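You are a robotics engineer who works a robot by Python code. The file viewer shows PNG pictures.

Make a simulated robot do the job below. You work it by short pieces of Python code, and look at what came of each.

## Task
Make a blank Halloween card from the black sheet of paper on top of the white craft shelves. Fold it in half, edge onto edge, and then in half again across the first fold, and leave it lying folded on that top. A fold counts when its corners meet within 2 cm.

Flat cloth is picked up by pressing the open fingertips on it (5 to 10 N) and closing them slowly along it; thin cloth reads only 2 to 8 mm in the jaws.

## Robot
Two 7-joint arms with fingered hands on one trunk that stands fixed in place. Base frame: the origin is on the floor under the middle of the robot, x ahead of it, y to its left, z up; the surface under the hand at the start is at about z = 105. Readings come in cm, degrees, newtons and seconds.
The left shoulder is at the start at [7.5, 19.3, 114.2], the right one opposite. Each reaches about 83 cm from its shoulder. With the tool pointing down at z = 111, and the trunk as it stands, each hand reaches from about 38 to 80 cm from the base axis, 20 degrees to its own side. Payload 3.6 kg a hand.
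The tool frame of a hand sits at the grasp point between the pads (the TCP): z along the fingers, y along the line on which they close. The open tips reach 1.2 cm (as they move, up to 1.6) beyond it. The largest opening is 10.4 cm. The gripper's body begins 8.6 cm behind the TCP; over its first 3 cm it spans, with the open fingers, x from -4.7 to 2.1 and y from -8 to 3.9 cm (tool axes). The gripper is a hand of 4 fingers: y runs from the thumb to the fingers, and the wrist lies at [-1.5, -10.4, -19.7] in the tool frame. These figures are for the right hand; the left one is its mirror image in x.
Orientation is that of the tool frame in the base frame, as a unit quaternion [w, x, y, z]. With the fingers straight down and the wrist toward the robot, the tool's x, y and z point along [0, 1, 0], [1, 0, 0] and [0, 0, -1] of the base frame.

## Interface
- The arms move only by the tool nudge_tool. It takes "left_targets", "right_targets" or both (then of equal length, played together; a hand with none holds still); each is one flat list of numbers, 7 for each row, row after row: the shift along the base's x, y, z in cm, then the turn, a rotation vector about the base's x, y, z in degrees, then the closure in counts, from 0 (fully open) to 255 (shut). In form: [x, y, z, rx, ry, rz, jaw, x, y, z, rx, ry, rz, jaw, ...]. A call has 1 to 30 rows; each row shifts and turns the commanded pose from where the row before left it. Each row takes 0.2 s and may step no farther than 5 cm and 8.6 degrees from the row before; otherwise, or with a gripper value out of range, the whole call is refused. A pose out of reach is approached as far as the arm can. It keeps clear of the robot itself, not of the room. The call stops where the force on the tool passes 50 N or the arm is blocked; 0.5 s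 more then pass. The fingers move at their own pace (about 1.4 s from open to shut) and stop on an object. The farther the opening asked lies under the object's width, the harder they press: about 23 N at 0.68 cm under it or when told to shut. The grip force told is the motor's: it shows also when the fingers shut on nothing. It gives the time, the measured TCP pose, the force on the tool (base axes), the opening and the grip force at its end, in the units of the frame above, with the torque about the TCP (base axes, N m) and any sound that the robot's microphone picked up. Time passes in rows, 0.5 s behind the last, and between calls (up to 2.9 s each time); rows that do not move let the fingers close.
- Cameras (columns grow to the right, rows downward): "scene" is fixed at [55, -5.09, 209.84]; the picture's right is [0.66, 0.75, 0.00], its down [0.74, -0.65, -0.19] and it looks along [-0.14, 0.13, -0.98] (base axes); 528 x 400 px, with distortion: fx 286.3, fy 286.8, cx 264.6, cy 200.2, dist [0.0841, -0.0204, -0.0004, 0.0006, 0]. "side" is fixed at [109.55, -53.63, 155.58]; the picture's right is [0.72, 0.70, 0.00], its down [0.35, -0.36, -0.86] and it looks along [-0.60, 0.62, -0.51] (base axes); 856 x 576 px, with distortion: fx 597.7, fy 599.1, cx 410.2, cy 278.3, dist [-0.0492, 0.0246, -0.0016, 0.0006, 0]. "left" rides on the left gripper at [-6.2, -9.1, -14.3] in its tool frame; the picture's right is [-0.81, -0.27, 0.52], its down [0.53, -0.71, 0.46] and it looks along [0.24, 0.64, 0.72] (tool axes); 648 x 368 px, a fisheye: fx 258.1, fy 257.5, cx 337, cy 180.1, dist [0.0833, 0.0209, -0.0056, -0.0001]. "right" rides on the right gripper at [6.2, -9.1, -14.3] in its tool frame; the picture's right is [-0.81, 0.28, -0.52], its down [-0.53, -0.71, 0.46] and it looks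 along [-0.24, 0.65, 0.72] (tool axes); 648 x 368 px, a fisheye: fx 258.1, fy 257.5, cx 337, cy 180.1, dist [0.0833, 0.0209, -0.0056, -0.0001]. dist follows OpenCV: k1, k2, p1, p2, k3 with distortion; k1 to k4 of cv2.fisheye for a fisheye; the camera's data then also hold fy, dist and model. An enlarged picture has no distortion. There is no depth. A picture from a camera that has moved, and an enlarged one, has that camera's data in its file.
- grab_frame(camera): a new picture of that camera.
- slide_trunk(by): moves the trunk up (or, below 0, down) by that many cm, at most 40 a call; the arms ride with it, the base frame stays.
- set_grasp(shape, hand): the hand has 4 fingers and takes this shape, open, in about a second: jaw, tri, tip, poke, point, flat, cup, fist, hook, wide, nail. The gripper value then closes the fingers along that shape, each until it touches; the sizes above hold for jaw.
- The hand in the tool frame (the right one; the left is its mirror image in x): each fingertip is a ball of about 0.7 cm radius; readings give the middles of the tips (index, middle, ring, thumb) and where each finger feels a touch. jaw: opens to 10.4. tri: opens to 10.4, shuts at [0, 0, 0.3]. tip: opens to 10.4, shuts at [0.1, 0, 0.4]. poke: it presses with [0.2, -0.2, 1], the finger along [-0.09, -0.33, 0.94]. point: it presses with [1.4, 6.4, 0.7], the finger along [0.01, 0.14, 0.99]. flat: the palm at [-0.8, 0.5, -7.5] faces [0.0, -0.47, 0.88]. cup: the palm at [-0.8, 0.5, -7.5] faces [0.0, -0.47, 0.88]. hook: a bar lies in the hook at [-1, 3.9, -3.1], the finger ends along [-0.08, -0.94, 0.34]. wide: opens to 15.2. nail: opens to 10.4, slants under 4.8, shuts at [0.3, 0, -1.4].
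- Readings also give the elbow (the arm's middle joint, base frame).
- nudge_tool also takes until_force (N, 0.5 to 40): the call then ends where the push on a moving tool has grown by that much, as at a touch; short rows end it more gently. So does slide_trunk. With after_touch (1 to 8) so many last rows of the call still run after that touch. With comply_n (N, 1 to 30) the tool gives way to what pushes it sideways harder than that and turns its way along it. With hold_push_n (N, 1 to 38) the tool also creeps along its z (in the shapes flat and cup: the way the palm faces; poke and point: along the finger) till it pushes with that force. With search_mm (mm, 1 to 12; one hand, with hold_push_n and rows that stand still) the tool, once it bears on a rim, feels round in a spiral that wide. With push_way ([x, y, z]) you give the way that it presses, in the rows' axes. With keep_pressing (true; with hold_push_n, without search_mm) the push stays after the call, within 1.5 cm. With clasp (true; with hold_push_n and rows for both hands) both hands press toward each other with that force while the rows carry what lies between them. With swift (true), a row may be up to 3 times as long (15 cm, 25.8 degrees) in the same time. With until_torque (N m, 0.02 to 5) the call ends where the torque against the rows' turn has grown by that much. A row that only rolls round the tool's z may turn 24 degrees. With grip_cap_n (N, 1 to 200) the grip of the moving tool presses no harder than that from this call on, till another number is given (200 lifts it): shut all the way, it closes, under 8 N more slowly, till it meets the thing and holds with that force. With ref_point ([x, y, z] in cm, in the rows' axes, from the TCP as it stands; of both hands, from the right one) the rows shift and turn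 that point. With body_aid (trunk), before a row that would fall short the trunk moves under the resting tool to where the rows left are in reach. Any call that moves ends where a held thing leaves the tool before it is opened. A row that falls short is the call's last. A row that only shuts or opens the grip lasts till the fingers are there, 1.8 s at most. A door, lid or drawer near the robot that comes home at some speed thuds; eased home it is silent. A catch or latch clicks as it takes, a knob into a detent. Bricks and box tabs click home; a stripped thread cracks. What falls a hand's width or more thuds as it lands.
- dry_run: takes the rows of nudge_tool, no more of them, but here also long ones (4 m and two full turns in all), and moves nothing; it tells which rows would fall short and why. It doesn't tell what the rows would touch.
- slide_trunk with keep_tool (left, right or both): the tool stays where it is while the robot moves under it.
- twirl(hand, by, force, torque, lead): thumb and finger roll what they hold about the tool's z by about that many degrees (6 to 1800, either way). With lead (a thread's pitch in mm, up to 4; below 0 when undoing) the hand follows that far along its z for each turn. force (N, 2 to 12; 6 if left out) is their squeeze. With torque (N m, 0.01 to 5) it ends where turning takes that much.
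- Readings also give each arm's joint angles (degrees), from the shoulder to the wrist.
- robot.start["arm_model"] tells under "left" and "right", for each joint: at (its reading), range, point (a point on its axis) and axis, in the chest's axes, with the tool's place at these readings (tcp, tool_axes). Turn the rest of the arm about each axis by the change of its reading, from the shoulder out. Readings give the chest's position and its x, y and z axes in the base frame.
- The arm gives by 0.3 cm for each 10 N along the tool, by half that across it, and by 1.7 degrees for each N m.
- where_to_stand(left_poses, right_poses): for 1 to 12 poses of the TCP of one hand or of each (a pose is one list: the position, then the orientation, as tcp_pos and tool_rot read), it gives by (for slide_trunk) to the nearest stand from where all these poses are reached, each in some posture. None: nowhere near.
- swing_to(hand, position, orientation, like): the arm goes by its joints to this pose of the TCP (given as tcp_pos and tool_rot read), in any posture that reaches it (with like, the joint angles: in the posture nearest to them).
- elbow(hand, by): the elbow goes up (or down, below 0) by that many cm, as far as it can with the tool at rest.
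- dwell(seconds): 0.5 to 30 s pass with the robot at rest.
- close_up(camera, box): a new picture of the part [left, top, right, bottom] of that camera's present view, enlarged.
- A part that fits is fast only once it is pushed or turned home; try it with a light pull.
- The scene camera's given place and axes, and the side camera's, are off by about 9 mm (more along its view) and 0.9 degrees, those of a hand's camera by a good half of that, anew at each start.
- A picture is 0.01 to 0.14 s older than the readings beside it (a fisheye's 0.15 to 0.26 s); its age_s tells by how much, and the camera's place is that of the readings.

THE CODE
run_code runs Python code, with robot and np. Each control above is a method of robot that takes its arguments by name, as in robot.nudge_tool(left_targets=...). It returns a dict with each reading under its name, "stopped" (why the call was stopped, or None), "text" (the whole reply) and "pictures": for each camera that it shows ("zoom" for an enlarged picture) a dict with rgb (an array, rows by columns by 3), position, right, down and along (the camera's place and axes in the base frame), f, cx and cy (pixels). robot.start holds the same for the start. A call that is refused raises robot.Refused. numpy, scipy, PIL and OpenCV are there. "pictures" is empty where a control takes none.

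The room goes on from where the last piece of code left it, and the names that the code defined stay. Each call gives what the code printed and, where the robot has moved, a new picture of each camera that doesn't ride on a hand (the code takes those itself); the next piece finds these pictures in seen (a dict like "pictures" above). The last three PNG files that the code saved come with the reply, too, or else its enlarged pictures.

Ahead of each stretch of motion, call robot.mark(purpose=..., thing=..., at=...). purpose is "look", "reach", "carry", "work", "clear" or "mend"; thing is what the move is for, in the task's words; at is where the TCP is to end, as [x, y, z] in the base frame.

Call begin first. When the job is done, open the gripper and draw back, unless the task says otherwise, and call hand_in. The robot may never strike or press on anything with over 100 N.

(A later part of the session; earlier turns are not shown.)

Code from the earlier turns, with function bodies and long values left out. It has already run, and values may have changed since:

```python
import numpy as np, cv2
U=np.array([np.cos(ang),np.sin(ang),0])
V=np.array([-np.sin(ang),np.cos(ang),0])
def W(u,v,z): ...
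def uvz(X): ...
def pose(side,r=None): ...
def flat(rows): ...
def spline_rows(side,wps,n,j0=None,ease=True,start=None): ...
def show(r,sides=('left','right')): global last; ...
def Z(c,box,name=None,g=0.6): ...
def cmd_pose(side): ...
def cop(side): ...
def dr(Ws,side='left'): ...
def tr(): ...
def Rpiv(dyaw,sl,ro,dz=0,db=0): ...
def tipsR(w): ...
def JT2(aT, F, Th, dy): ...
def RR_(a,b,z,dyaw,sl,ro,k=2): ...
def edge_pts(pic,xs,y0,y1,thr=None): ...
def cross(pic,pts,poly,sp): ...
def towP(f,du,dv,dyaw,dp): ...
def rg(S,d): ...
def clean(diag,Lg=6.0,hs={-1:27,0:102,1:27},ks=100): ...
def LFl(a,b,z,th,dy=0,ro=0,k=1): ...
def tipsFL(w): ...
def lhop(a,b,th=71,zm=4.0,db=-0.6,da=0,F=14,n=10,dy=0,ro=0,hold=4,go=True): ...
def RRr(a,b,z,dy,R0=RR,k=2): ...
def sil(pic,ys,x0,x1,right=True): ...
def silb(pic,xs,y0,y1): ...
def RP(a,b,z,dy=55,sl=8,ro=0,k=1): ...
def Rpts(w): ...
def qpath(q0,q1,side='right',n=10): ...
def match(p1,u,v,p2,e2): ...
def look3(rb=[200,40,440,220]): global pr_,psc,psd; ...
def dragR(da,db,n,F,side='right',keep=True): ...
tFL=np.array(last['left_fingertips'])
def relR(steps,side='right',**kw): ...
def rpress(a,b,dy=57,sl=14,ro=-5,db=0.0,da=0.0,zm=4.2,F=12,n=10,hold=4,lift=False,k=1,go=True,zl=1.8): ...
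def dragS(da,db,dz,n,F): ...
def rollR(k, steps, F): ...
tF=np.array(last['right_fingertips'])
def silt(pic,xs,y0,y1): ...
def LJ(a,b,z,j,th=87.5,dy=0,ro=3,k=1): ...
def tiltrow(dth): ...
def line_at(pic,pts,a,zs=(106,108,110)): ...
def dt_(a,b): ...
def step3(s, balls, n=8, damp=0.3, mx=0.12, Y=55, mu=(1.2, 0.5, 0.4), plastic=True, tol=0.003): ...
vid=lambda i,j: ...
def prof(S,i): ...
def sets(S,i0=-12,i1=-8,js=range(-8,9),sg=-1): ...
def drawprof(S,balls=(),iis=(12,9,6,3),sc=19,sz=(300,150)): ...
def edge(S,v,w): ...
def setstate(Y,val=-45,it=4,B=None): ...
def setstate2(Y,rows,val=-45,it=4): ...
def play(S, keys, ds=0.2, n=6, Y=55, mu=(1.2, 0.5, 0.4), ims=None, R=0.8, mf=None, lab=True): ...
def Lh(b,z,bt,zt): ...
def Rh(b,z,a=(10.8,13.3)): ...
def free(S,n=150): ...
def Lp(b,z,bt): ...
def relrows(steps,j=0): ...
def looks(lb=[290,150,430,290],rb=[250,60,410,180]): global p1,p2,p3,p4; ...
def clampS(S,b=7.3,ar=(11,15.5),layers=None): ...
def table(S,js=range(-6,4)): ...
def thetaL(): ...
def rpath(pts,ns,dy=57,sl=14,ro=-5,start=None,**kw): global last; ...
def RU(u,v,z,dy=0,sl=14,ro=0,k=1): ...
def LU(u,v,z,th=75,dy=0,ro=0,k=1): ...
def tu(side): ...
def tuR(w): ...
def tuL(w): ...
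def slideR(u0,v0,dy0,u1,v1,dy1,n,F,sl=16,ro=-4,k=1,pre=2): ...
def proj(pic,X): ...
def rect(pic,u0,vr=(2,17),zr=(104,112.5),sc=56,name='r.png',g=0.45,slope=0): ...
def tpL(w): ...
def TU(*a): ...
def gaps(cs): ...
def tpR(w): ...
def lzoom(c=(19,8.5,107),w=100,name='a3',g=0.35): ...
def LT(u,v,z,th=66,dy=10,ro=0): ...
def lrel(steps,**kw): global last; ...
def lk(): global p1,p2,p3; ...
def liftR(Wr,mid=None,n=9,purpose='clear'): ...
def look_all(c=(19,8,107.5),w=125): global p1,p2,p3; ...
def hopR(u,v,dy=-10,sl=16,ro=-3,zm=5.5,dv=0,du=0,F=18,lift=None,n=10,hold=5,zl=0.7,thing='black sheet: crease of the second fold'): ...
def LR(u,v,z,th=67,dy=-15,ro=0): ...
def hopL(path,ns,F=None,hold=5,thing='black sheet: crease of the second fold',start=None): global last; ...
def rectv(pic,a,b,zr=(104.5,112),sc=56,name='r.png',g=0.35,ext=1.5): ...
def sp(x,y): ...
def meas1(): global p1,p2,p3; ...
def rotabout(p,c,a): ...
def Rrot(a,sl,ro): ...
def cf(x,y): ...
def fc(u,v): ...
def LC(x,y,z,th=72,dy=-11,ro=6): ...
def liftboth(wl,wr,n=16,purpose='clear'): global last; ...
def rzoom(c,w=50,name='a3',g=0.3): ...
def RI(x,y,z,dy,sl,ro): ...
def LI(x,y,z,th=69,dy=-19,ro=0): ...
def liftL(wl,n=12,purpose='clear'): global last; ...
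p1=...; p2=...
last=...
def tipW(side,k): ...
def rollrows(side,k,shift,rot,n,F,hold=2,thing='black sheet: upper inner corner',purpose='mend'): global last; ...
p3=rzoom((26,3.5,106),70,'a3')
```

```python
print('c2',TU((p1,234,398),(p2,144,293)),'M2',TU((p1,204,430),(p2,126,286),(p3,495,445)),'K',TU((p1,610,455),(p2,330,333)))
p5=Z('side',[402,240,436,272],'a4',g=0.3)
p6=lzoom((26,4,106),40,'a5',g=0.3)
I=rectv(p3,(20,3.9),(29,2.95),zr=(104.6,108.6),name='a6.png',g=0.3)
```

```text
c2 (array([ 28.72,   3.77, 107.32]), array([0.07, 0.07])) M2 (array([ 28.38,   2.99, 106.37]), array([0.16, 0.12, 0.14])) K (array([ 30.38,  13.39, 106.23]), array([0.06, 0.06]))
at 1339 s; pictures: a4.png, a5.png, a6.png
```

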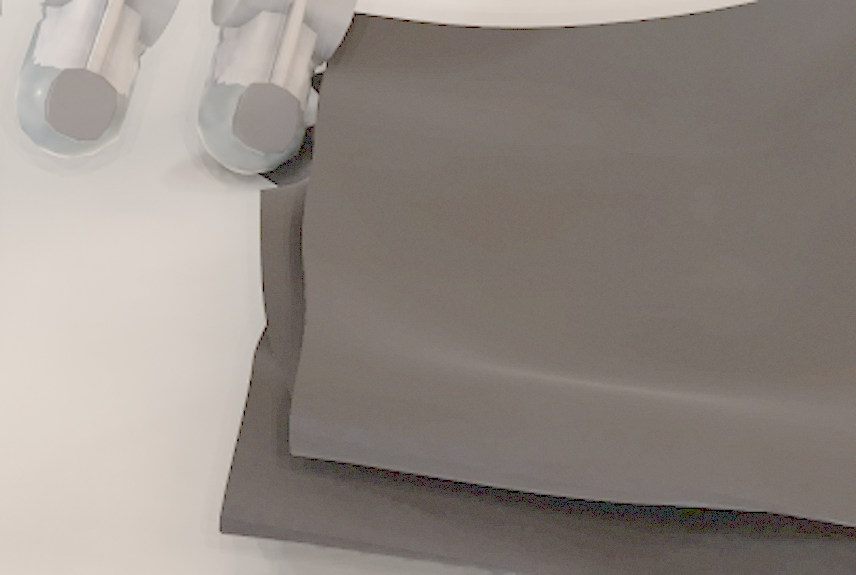

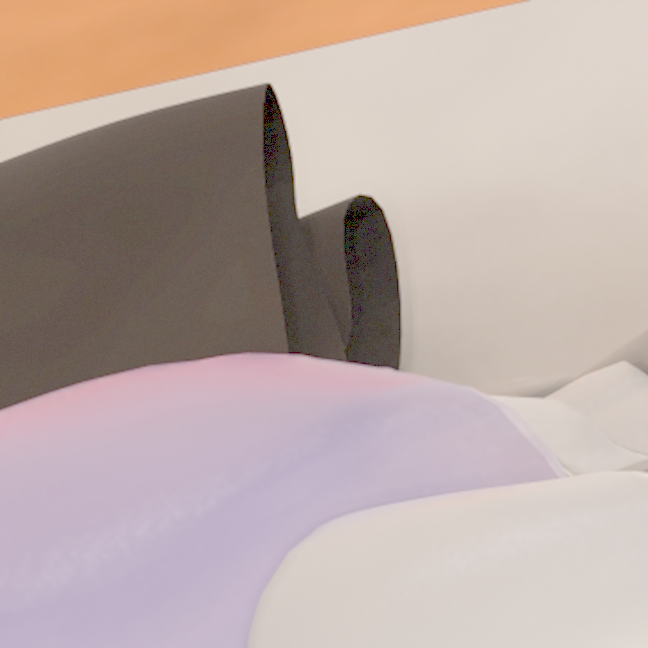

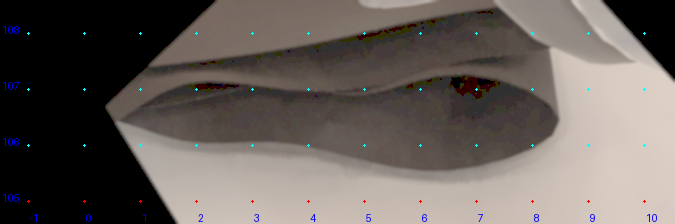

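```python
for dy,sl,ro in [(10,19,10),(15,20,12),(5,20,12),(20,20,12)]:
    w=RU(24.9,5.6,0.8,dy,sl,ro,2);print(dy,sl,ro,tuR(w),tpR(w));print('  ',dr([RU(24.9,5.3,4,dy,sl,ro,2),w,RU(27.2,5.7,0.8,dy,sl,ro,2)],'right'))
print(tu('left'))
```

```text
10 19 10 [[20.5, 4.9, 106.6], [22.6, 6.2, 105.7], [24.9, 5.6, 105.8], [18.6, 0.4, 108.7]] {'wrist': [28.1, -16.8, 120.0], 'cam': [19.5, -15.7, 116.1], 'thenar': [21.3, -10.8, 111.0]}
   every row is in reach
15 20 12 [[20.6, 4.6, 106.7], [22.6, 6.0, 105.8], [24.9, 5.6, 105.8], [19.1, -0.0, 109.0]] {'wrist': [30.2, -16.1, 120.4], 'cam': [21.4, -15.7, 116.8], 'thenar': [22.7, -10.8, 111.5]}
   every row is in reach
5 20 12 [[20.5, 5.4, 106.7], [22.7, 6.4, 105.8], [24.9, 5.6, 105.8], [18.2, 1.1, 109.0]] {'wrist': [26.3, -16.7, 120.4], 'cam': [17.7, -14.8, 116.8], 'thenar': [19.9, -10.2, 111.5]}
   every row is in reach
20 20 12 [[20.7, 4.2, 106.7], [22.5, 5.8, 105.8], [24.9, 5.6, 105.8], [19.6, -0.5, 109.0]] {'wrist': [32.0, -15.6, 120.4], 'cam': [23.2, -16.0, 116.8], 'thenar': [24.1, -11.0, 111.5]}
   every row is in reach
[[16.7, -0.0, 107.7], [17.7, 1.9, 106.3], [17.0, 4.1, 105.6], [12.5, -1.5, 110.7]]
at 1339 s; pictures: scene, side
```

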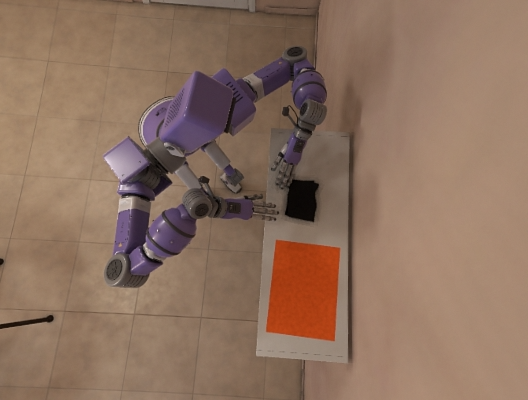

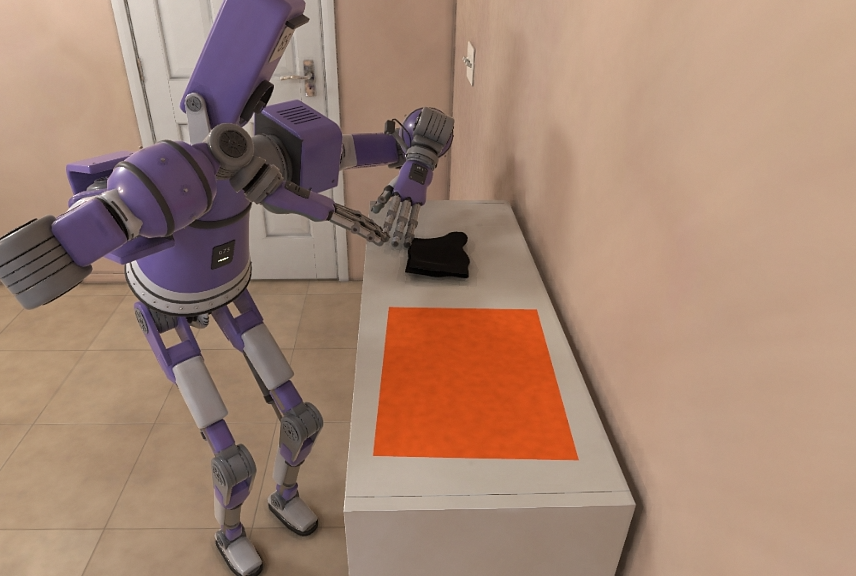

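```python
DR=(20,20,10)
Ws=[RU(25.6,5.2,5.0,*DR,2),RU(25.0,5.6,3.0,*DR,2),RU(25.0,5.6,0.95,*DR,2)]
rows=spline_rows('right',Ws,11,j0=0,start=cmd_pose('right'));t=robot.dry_run(right_targets=flat(rows))['text'][:200].split('\n')[0];print(t)
if t.startswith('every'):
    robot.mark(purpose='mend',thing='black sheet: front end of the first fold',at=Ws[-1][0].round(1).tolist())
    r=robot.nudge_tool(right_targets=flat(rows));print(r['stopped'],r['right_contact_force'],r['left_contact_force'])
    r=robot.nudge_tool(right_targets=[0]*7*4,hold_push_n=4,push_way=[0,0,-1],keep_pressing=True);show(r,('right',));print('cop',uvz(cop('right')))
    meas1();p6=lzoom((26,4,106),40,'a5',g=0.3)
```

```text
every row is in reach
None [0.1, -0.3, -0.2] [-0.6, 0.4, 8.0]
t 1343.3 stopped None
right tcp uvz [ 24.04  -4.58 102.63] F [0.2, -0.3, 1.1] T [0.17, -0.1, 0.01] gap 9.57 grip 0.0 q [116.5, 36.1, -74.8, 122.7, 83.1, -58.4, 29.1] elbow [ 47.55 -39.36 113.81]
   tips [[20.86, 4.15, 106.6], [22.71, 5.69, 105.76], [25.08, 5.42, 105.79], [19.69, -0.76, 108.64]]
  | left_mean force: [0.03, -0.26, 7.75]
  | left_still pressing with: 8
  | left_touch: [-, -, [3.55, 9.73, -1.86], -]
  | right_mean force: [0.12, -0.03, 1.08]
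  | right_still pressing with: 4
  | right joints allow a turn about the tool's z of: [180.0, -190.0]
  | chest position: [5.77, 0.02, 115.49]
cop [ 21.01  12.75 105.05]
at 1343 s; pictures: scene, side, a1.png, a2.png, a5.png
```

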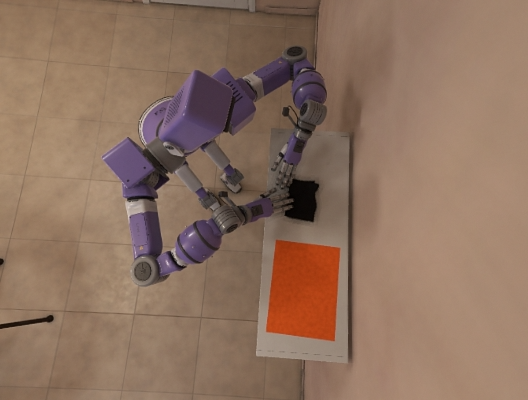

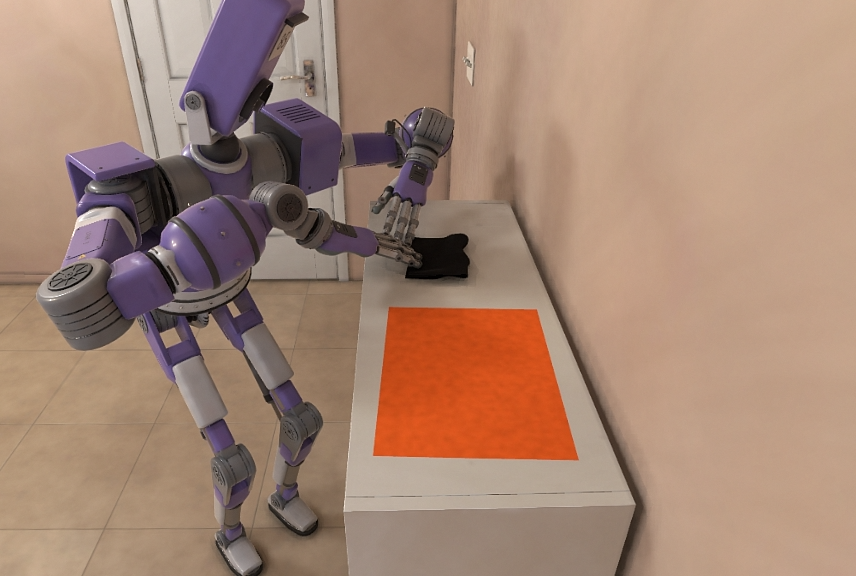

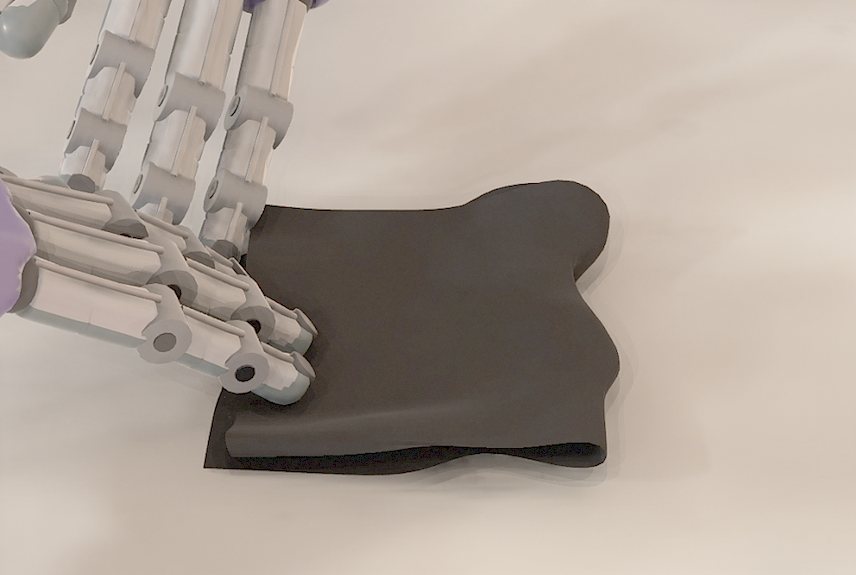

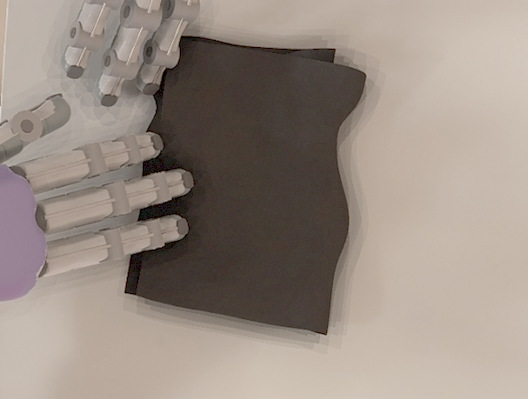

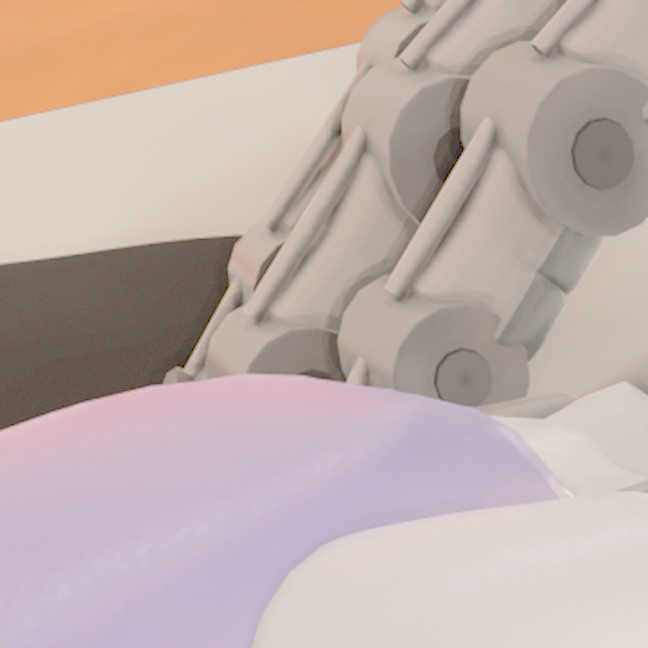

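```python
r=rollrows('right',2,U*1.2,np.zeros(3),5,4,hold=2,thing='black sheet: front end of the first fold')
print(r['left_contact_force'],tu('left'))
meas1();p3=rzoom((20,4,106),110,'a3')
```

```text
t 1345.2 stopped None
right tcp uvz [ 25.    -4.54 102.44] F [-1.3, 1.7, 3.7] T [0.23, -0.29, 0.18] gap 9.57 grip 0.0 q [115.7, 37.4, -74.4, 121.6, 84.3, -57.9, 25.7] elbow [ 47.44 -40.01 113.44]
   tips [[21.76, 4.15, 106.46], [23.57, 5.66, 105.69], [25.98, 5.45, 105.68], [20.62, -0.78, 108.46]]
  | left_mean force: [-0.16, 0.67, 7.98]
  | left_still pressing with: 8
  | left_touch: [-, -, [3.55, 9.71, -1.75], -]
  | right_mean force: [-1.13, 1.37, 3.2]
  | right_still pressing with: 4
  | right joints allow a turn about the tool's z of: [190.0, -180.0]
  | chest position: [5.73, 0.05, 115.49]
cop [ 25.06   5.61 105.05]
[-0.8, 0.1, 8.3] [[16.8, 0.3, 107.6], [17.8, 2.2, 106.3], [17.1, 4.3, 105.6], [12.6, -1.2, 110.6]]
at 1345 s; pictures: scene, side, a1.png, a2.png, a3.png
```

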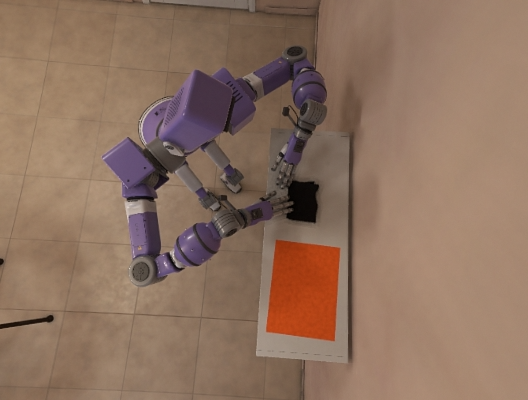

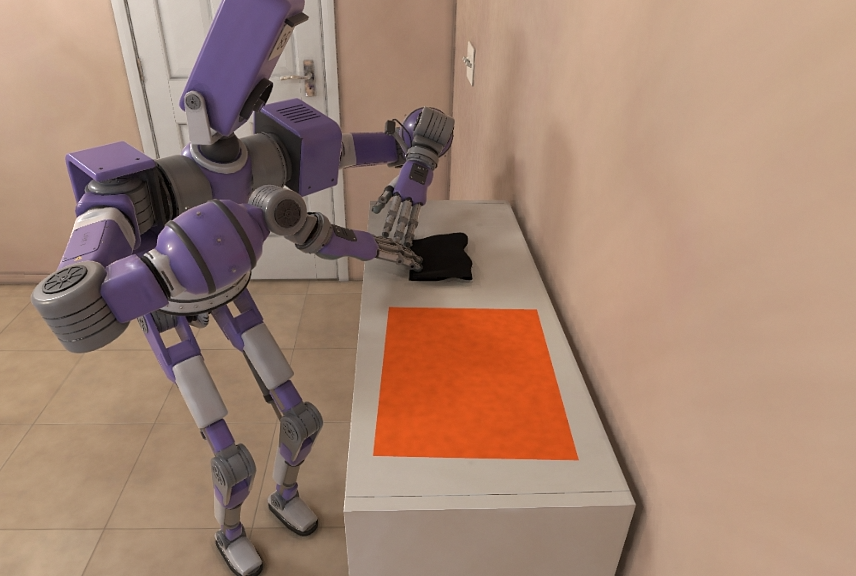

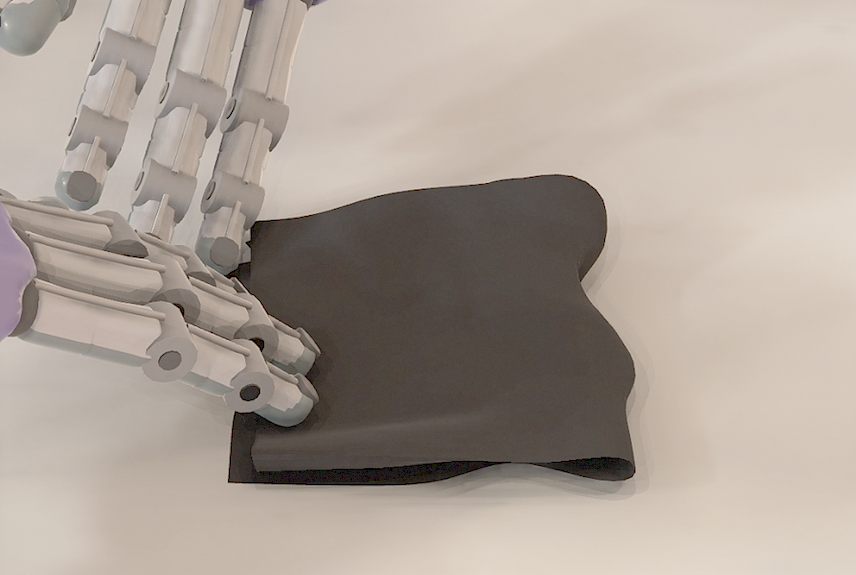

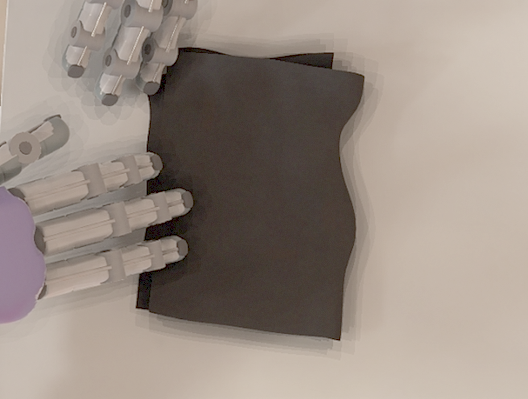

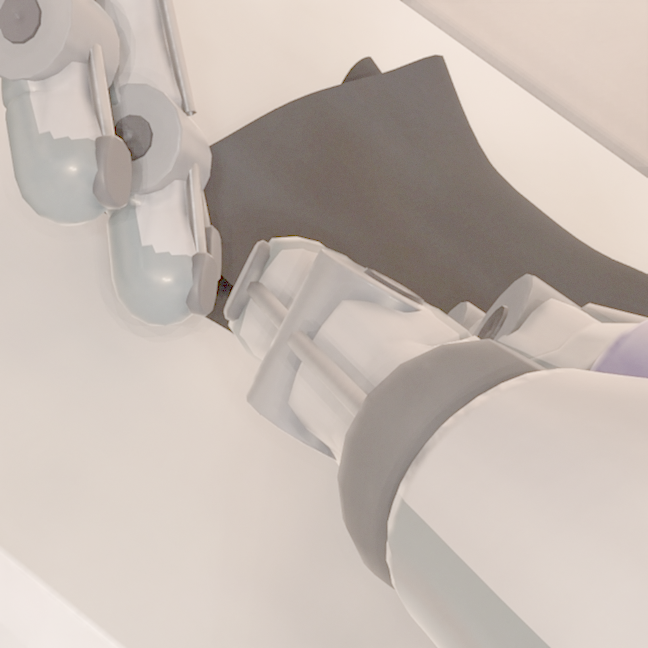

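```python
r=rollrows('right',2,U*1.3-V*0.1,np.zeros(3),5,5,hold=2,thing='black sheet: front end of the first fold')
print(r['left_contact_force'],tu('left'))
meas1();p3=Z('side',[400,240,445,285],'a3',g=0.35)
```

```text
t 1347.0 stopped None
right tcp uvz [ 26.18  -4.7  102.45] F [-2.2, 3.0, 5.3] T [0.37, -0.42, 0.34] gap 9.57 grip 0.1 q [115.0, 38.6, -73.8, 120.5, 86.0, -57.4, 22.2] elbow [ 47.82 -40.64 113.25]
   tips [[22.87, 3.92, 106.56], [24.59, 5.5, 105.73], [27.04, 5.18, 105.78], [21.76, -1.03, 108.51]]
  | left_mean force: [0.84, -1.32, 7.6]
  | left_still pressing with: 8
  | left_touch: [-, -, [3.46, 9.82, -1.92], -]
  | right_mean force: [-3.11, 2.32, 5.11]
  | right_still pressing with: 5
  | right joints allow a turn about the tool's z of: [190.0, -180.0]
  | chest position: [5.63, -0.03, 115.58]
cop [ 25.48   6.15 105.05]
[0.0, -0.1, 8.3] [[16.7, 0.2, 107.6], [17.7, 2.1, 106.2], [17.1, 4.3, 105.6], [12.5, -1.2, 110.6]]
at 1347 s; pictures: scene, side, a1.png, a2.png, a3.png
```

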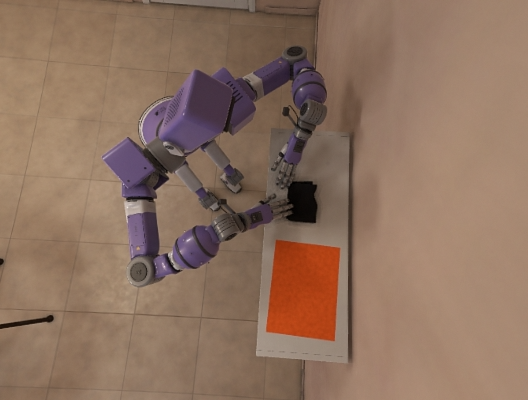

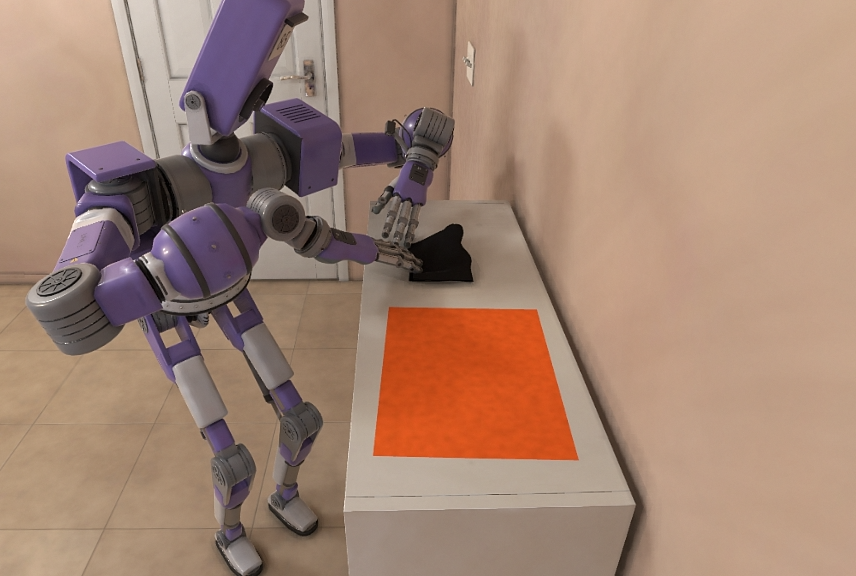

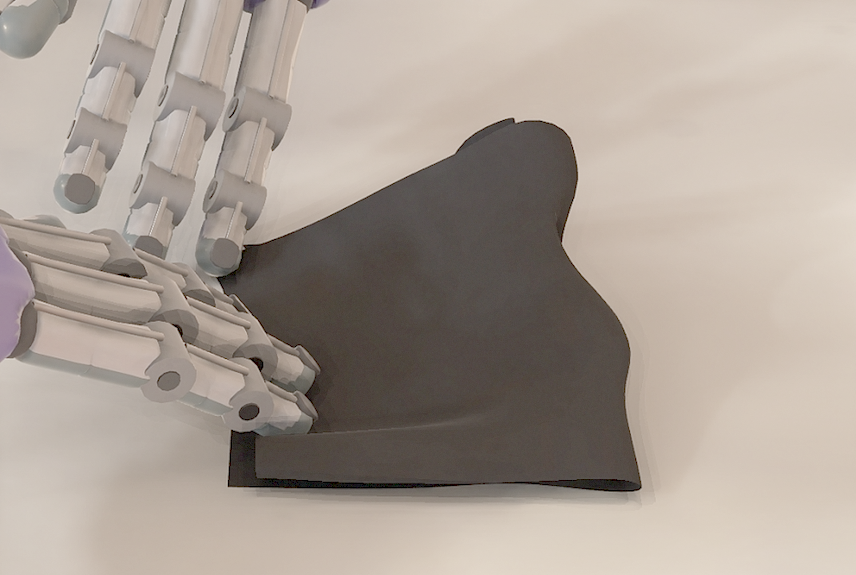

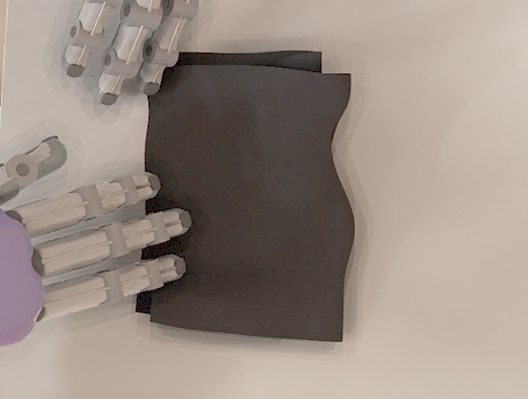

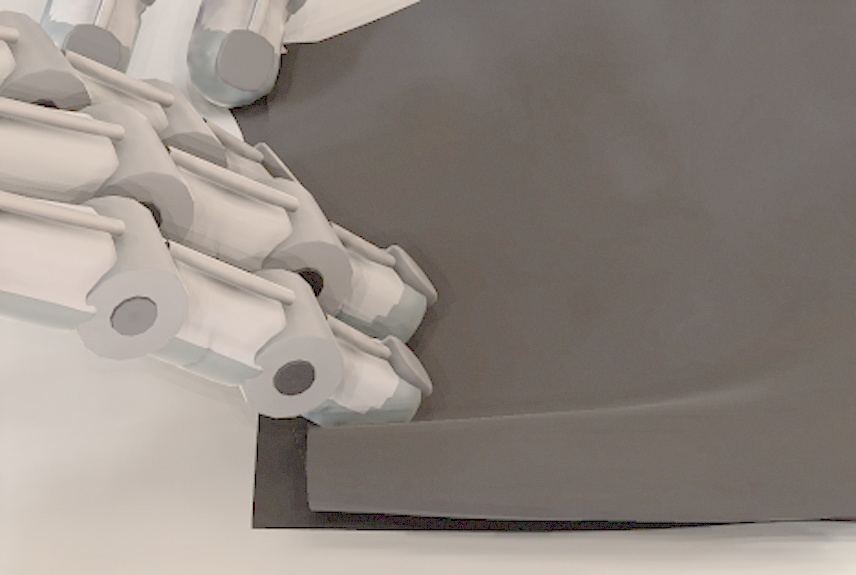

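```python
p4=Z('scene',[284,206,308,224],'a4',g=0.3)
p5=Z('side',[404,262,428,284],'a5',g=0.3)
p6=lzoom((22,7,106),110,'a6',g=0.3)
print('c2',TU((p1,257,476),(p2,151,321)),'M2',TU((p1,228,487),(p2,136,312)),'K',TU((p1,641,489),(p2,342,341)),'ear',TU((p1,560,130),(p2,349,74)),'inner',TU((p1,513,118),(p2,322,52)))
```

```text
c2 (array([ 29.95,   4.28, 105.68]), array([0.05, 0.05])) M2 (array([ 29.43,   3.55, 105.07]), array([0.05, 0.05])) K (array([ 30.69,  14.18, 105.35]), array([0.03, 0.03])) ear (array([ 17.53,  13.81, 109.42]), array([0.14, 0.14])) inner (array([ 16.38,  12.55, 109.29]), array([0.06, 0.06]))
at 1347 s; pictures: a4.png, a5.png, a6.png
```

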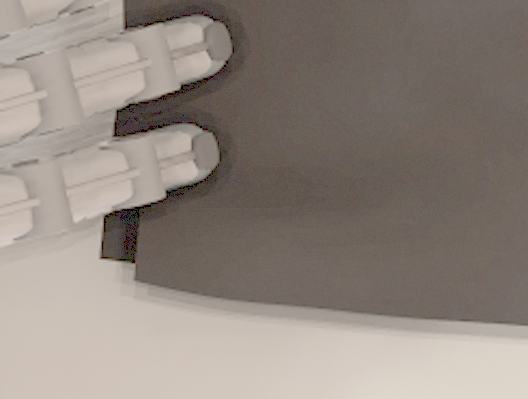

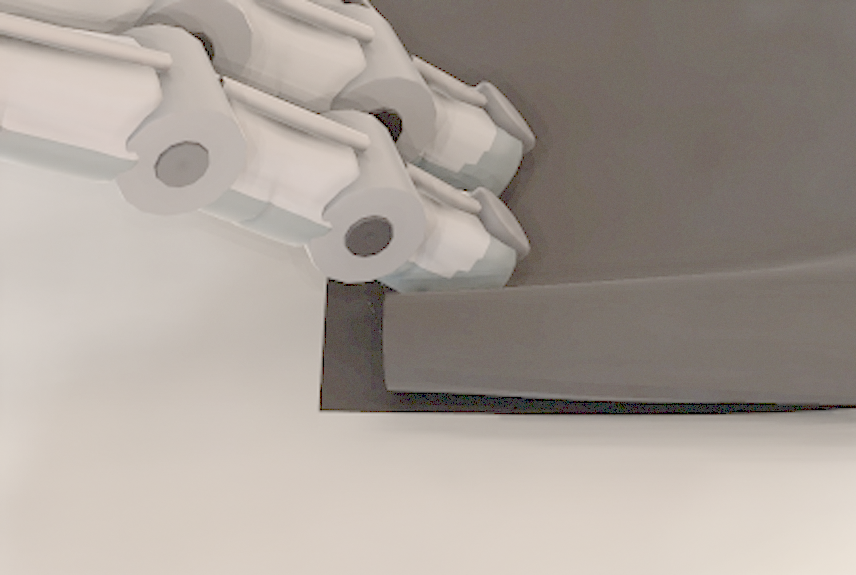

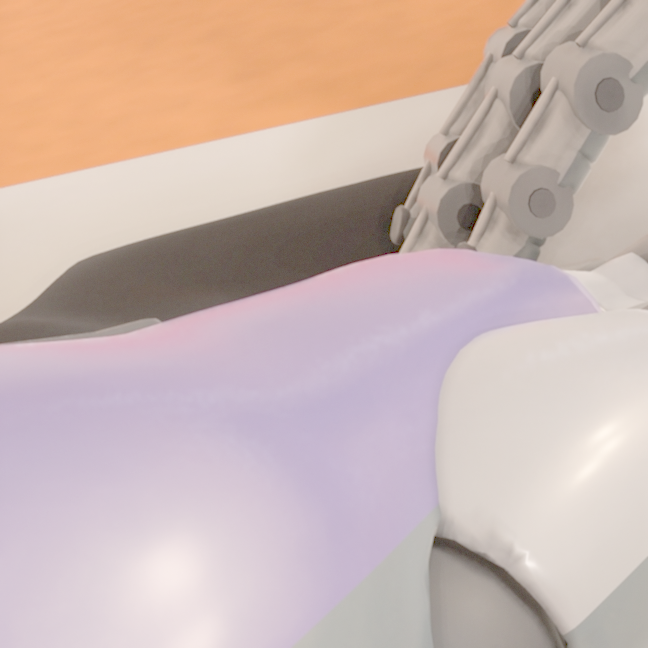

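```python
c2=np.array([29.95,4.28,105.68])
def pj(p,*x): return proj(p,W(*x)[None])[0].round(0)
print(pj(p5,*c2),pj(p5,*(c2+[-1,0,0])),pj(p5,*(c2+[0,0,1])),pj(p5,27.04,5.18,105.78),pj(p5,27.04,5.18,105.08))
for ph in [0,15,30,45,60,90,110]:
    a=np.radians(ph);q=c2+[-1.27*np.cos(a),0,1.27*np.sin(a)];print(ph,pj(p5,*q),pj(p4,*q))
```

```text
[392. 386.] [386. 341.] [393. 308.] [453. 247.] [453. 300.]
0 [384. 329.] [135. 222.]
15 [385. 305.] [136. 222.]
30 [386. 287.] [137. 226.]
45 [387. 276.] [138. 234.]
60 [389. 272.] [138. 245.]
90 [393. 287.] [139. 273.]
110 [395. 312.] [138. 293.]
at 1347 s; pictures: none, as the robot has not moved
```

```python
r=robot.nudge_tool(right_targets=[0]*7*3,hold_push_n=9,push_way=[0,0,-1],keep_pressing=True)
r=rollrows('right',2,U*0.7,np.zeros(3),4,9,hold=2,thing='black sheet: front end of the first fold')
print(r['left_contact_force'],tu('left'))
meas1();p3=Z('side',[400,240,445,285],'a3',g=0.35)
```

```text
t 1349.7 stopped None
right tcp uvz [ 26.87  -4.53 102.23] F [-3.9, 4.4, 8.3] T [0.58, -0.72, 0.58] gap 9.57 grip 0.1 q [114.0, 39.6, -73.5, 119.8, 86.9, -56.6, 19.4] elbow [ 47.88 -41.4  113.03]
   tips [[23.47, 4.0, 106.44], [25.29, 5.73, 105.77], [27.59, 5.51, 105.63], [22.42, -0.98, 108.33]]
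  | left_mean force: [1.99, -1.97, 8.09]
  | left_still pressing with: 8
  | left_touch: [-, -, [3.64, 9.78, -1.89], -]
  | right_mean force: [-4.58, 3.28, 8.47]
  | right_still pressing with: 9
  | right joints allow a turn about the tool's z of: [190.0, -180.0]
  | chest position: [5.62, -0.03, 115.58]
cop [ 26.51   6.69 105.05]
[1.8, -2.2, 8.9] [[16.7, 0.1, 107.5], [17.7, 2.0, 106.1], [17.1, 4.2, 105.6], [12.5, -1.3, 110.6]]
at 1350 s; pictures: scene, side, a1.png, a2.png, a3.png
```

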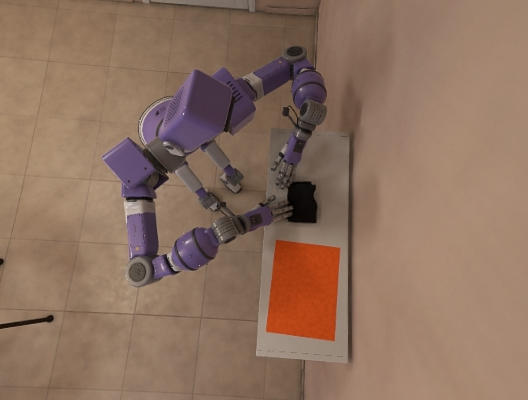

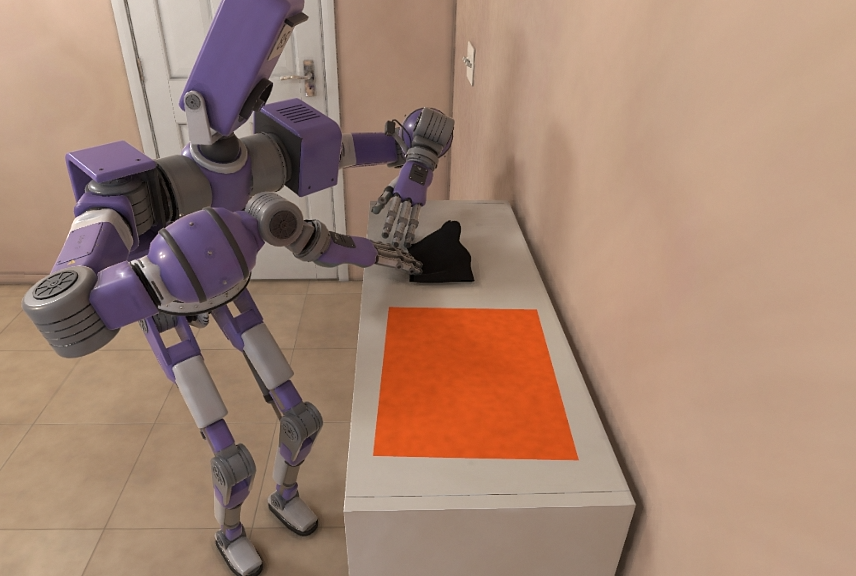

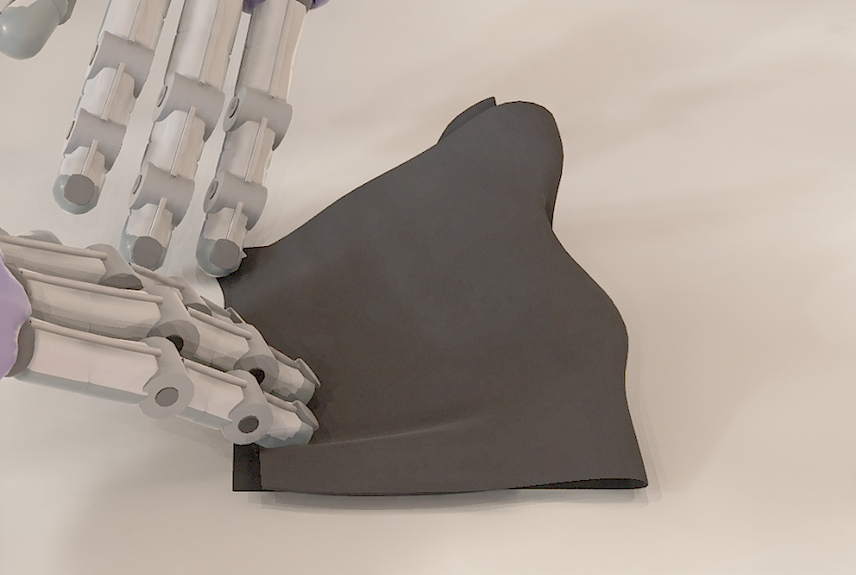

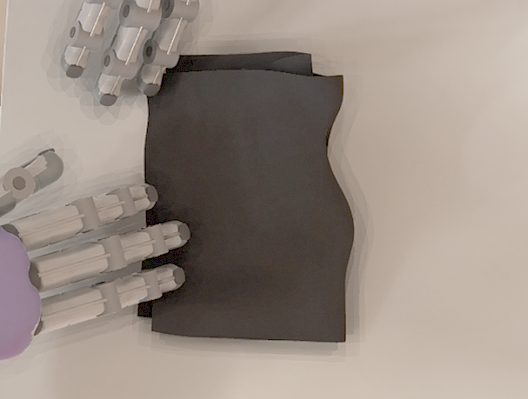

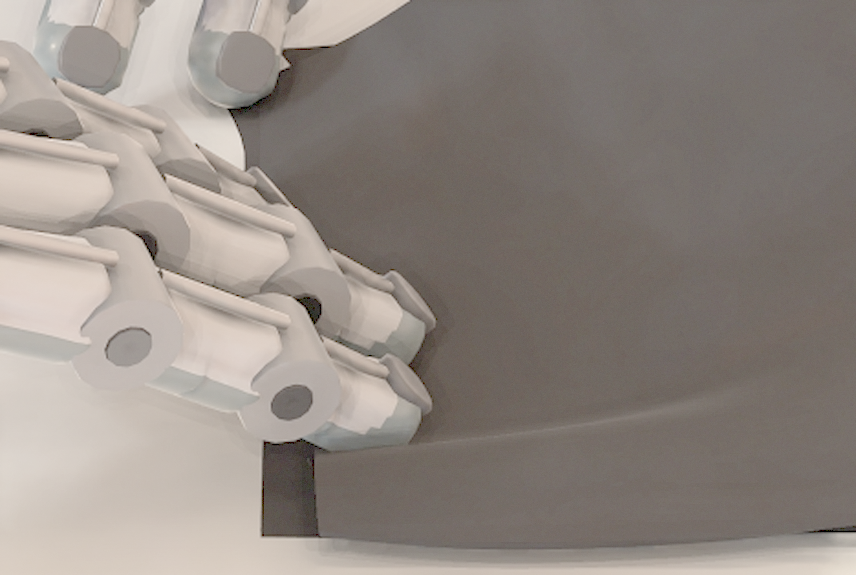

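```python
liftboth(LU(13.5,17,6.5,80,10),RU(28.5,-0.5,9,0,16,-3))
meas1();p3=lzoom((17,4,106),50,'a3')
```

```text
every row is in reach
None [[12.8, 14.7, 111.8], [13.3, 17.2, 111.4], [12.0, 19.3, 111.7], [9.1, 11.1, 113.4]] [[26.3, -1.4, 114.5], [28.6, -0.7, 113.7], [30.8, -1.3, 114.5], [23.4, -5.8, 115.8]]
at 1355 s; pictures: scene, side, a1.png, a2.png, a3.png
```

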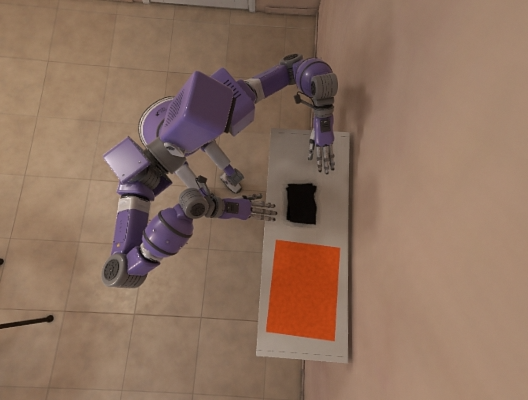

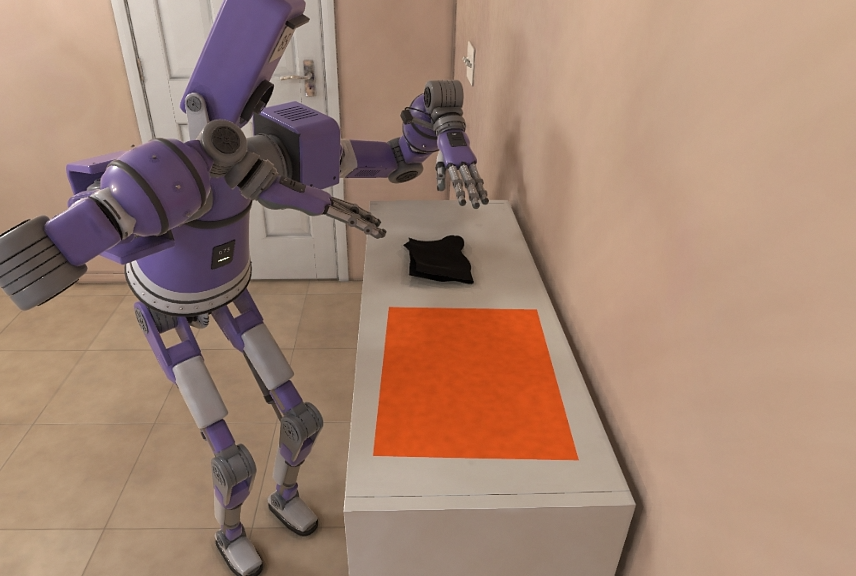

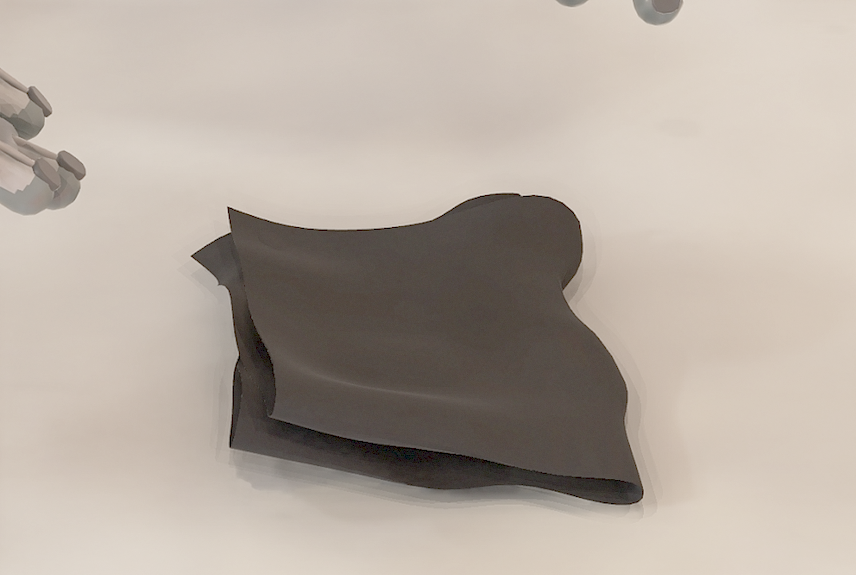

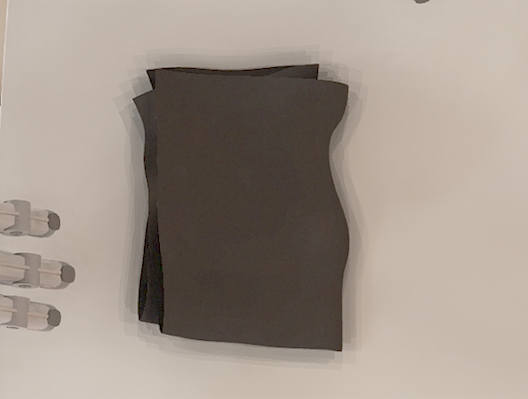

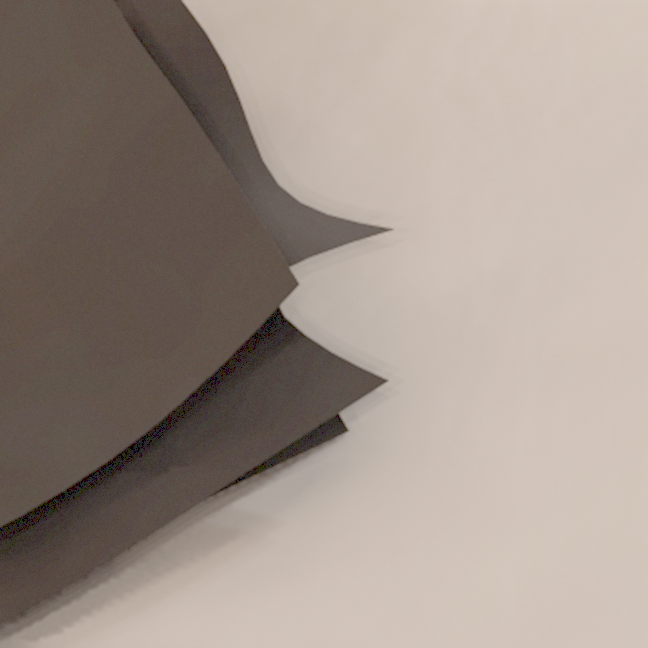

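```python
p4=rzoom((17.5,4,106.2),44,'a4');p5=rzoom((27,4,106.5),70,'a5');p6=lzoom((29,4,106.8),44,'a6')
```

```text
at 1355 s; pictures: a4.png, a5.png, a6.png
```

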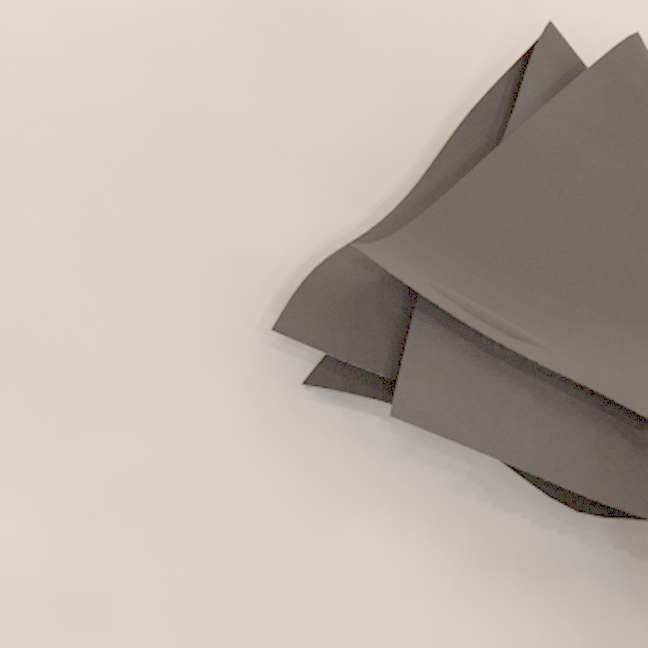

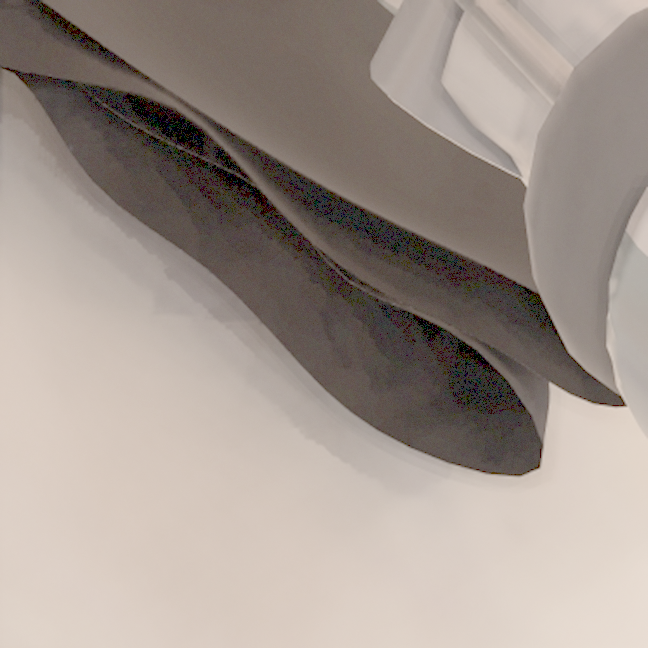

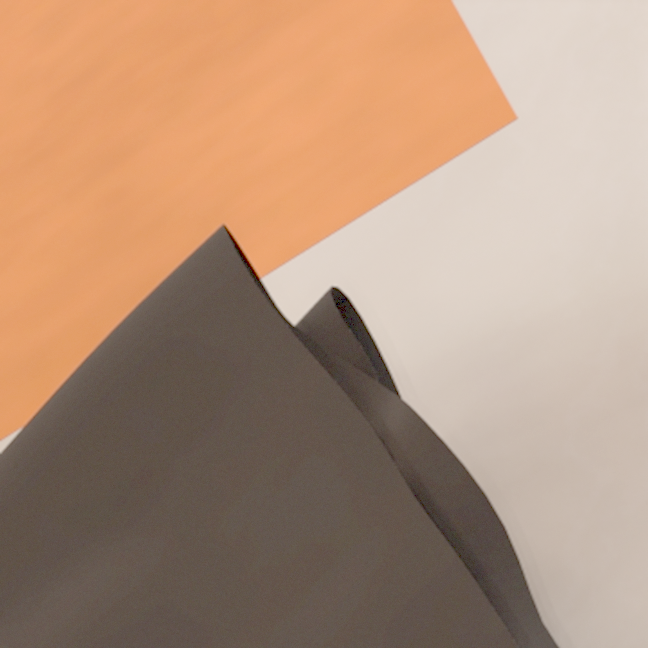

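```python
cs={'D':TU((p4,349,243),(p3,298,284)),'A':TU((p4,390,416),(p3,394,229)),'B':TU((p4,272,329),(p3,388,380)),'C':TU((p4,302,383),(p3,348,430))}
print(cs,gaps(cs))
c2_={'D':TU((p1,228,207),(p2,155,69)),'A':TU((p1,191,256),(p2,132,98))};print(c2_,gaps(c2_))
ms={'M1':TU((p1,271,416),(p2,161,332),(p6,224,226)),'M2':TU((p1,230,446),(p2,139,320),(p6,334,287)),'K':TU((p1,643,495),(p2,342,351))};print(ms,gaps(ms))
```

```text
{'D': (array([ 16.93,   4.08, 106.97]), array([0.25, 0.25])), 'A': (array([ 18.36,   2.94, 106.13]), array([0.27, 0.27])), 'B': (array([ 16.69,   3.68, 105.66]), array([0.28, 0.28])), 'C': (array([ 17.2 ,   4.14, 105.  ]), array([0.27, 0.27]))} {'DA': 2.01, 'DB': 1.39, 'DC': 1.99, 'AB': 1.89, 'AC': 2.02, 'BC': 0.95}
{'D': (array([ 16.92,   4.29, 106.97]), array([0., 0.])), 'A': (array([ 18.31,   3.16, 106.14]), array([0.01, 0.01]))} {'DA': 1.97}
{'M1': (array([ 30.82,   4.52, 108.05]), array([0.09, 0.16, 0.15])), 'M2': (array([ 30.1 ,   3.53, 106.79]), array([0.09, 0.12, 0.1 ])), 'K': (array([ 31.22,  14.15, 105.49]), array([0.04, 0.04]))} {'M1M2': 1.76, 'M1K': 9.97, 'M2K': 10.76}
at 1355 s; pictures: none, as the robot has not moved
```

```python
p7=lzoom((17,9,106.3),120,'a4',g=0.3);p8=lzoom((16.5,12.5,106.5),60,'a5',g=0.25)
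I=rectv(p7,(16.7,3.5),(16.6,15),zr=(104.6,109.4),name='a6.png',g=0.25)
```

```text
at 1355 s; pictures: a4.png, a5.png, a6.png
```

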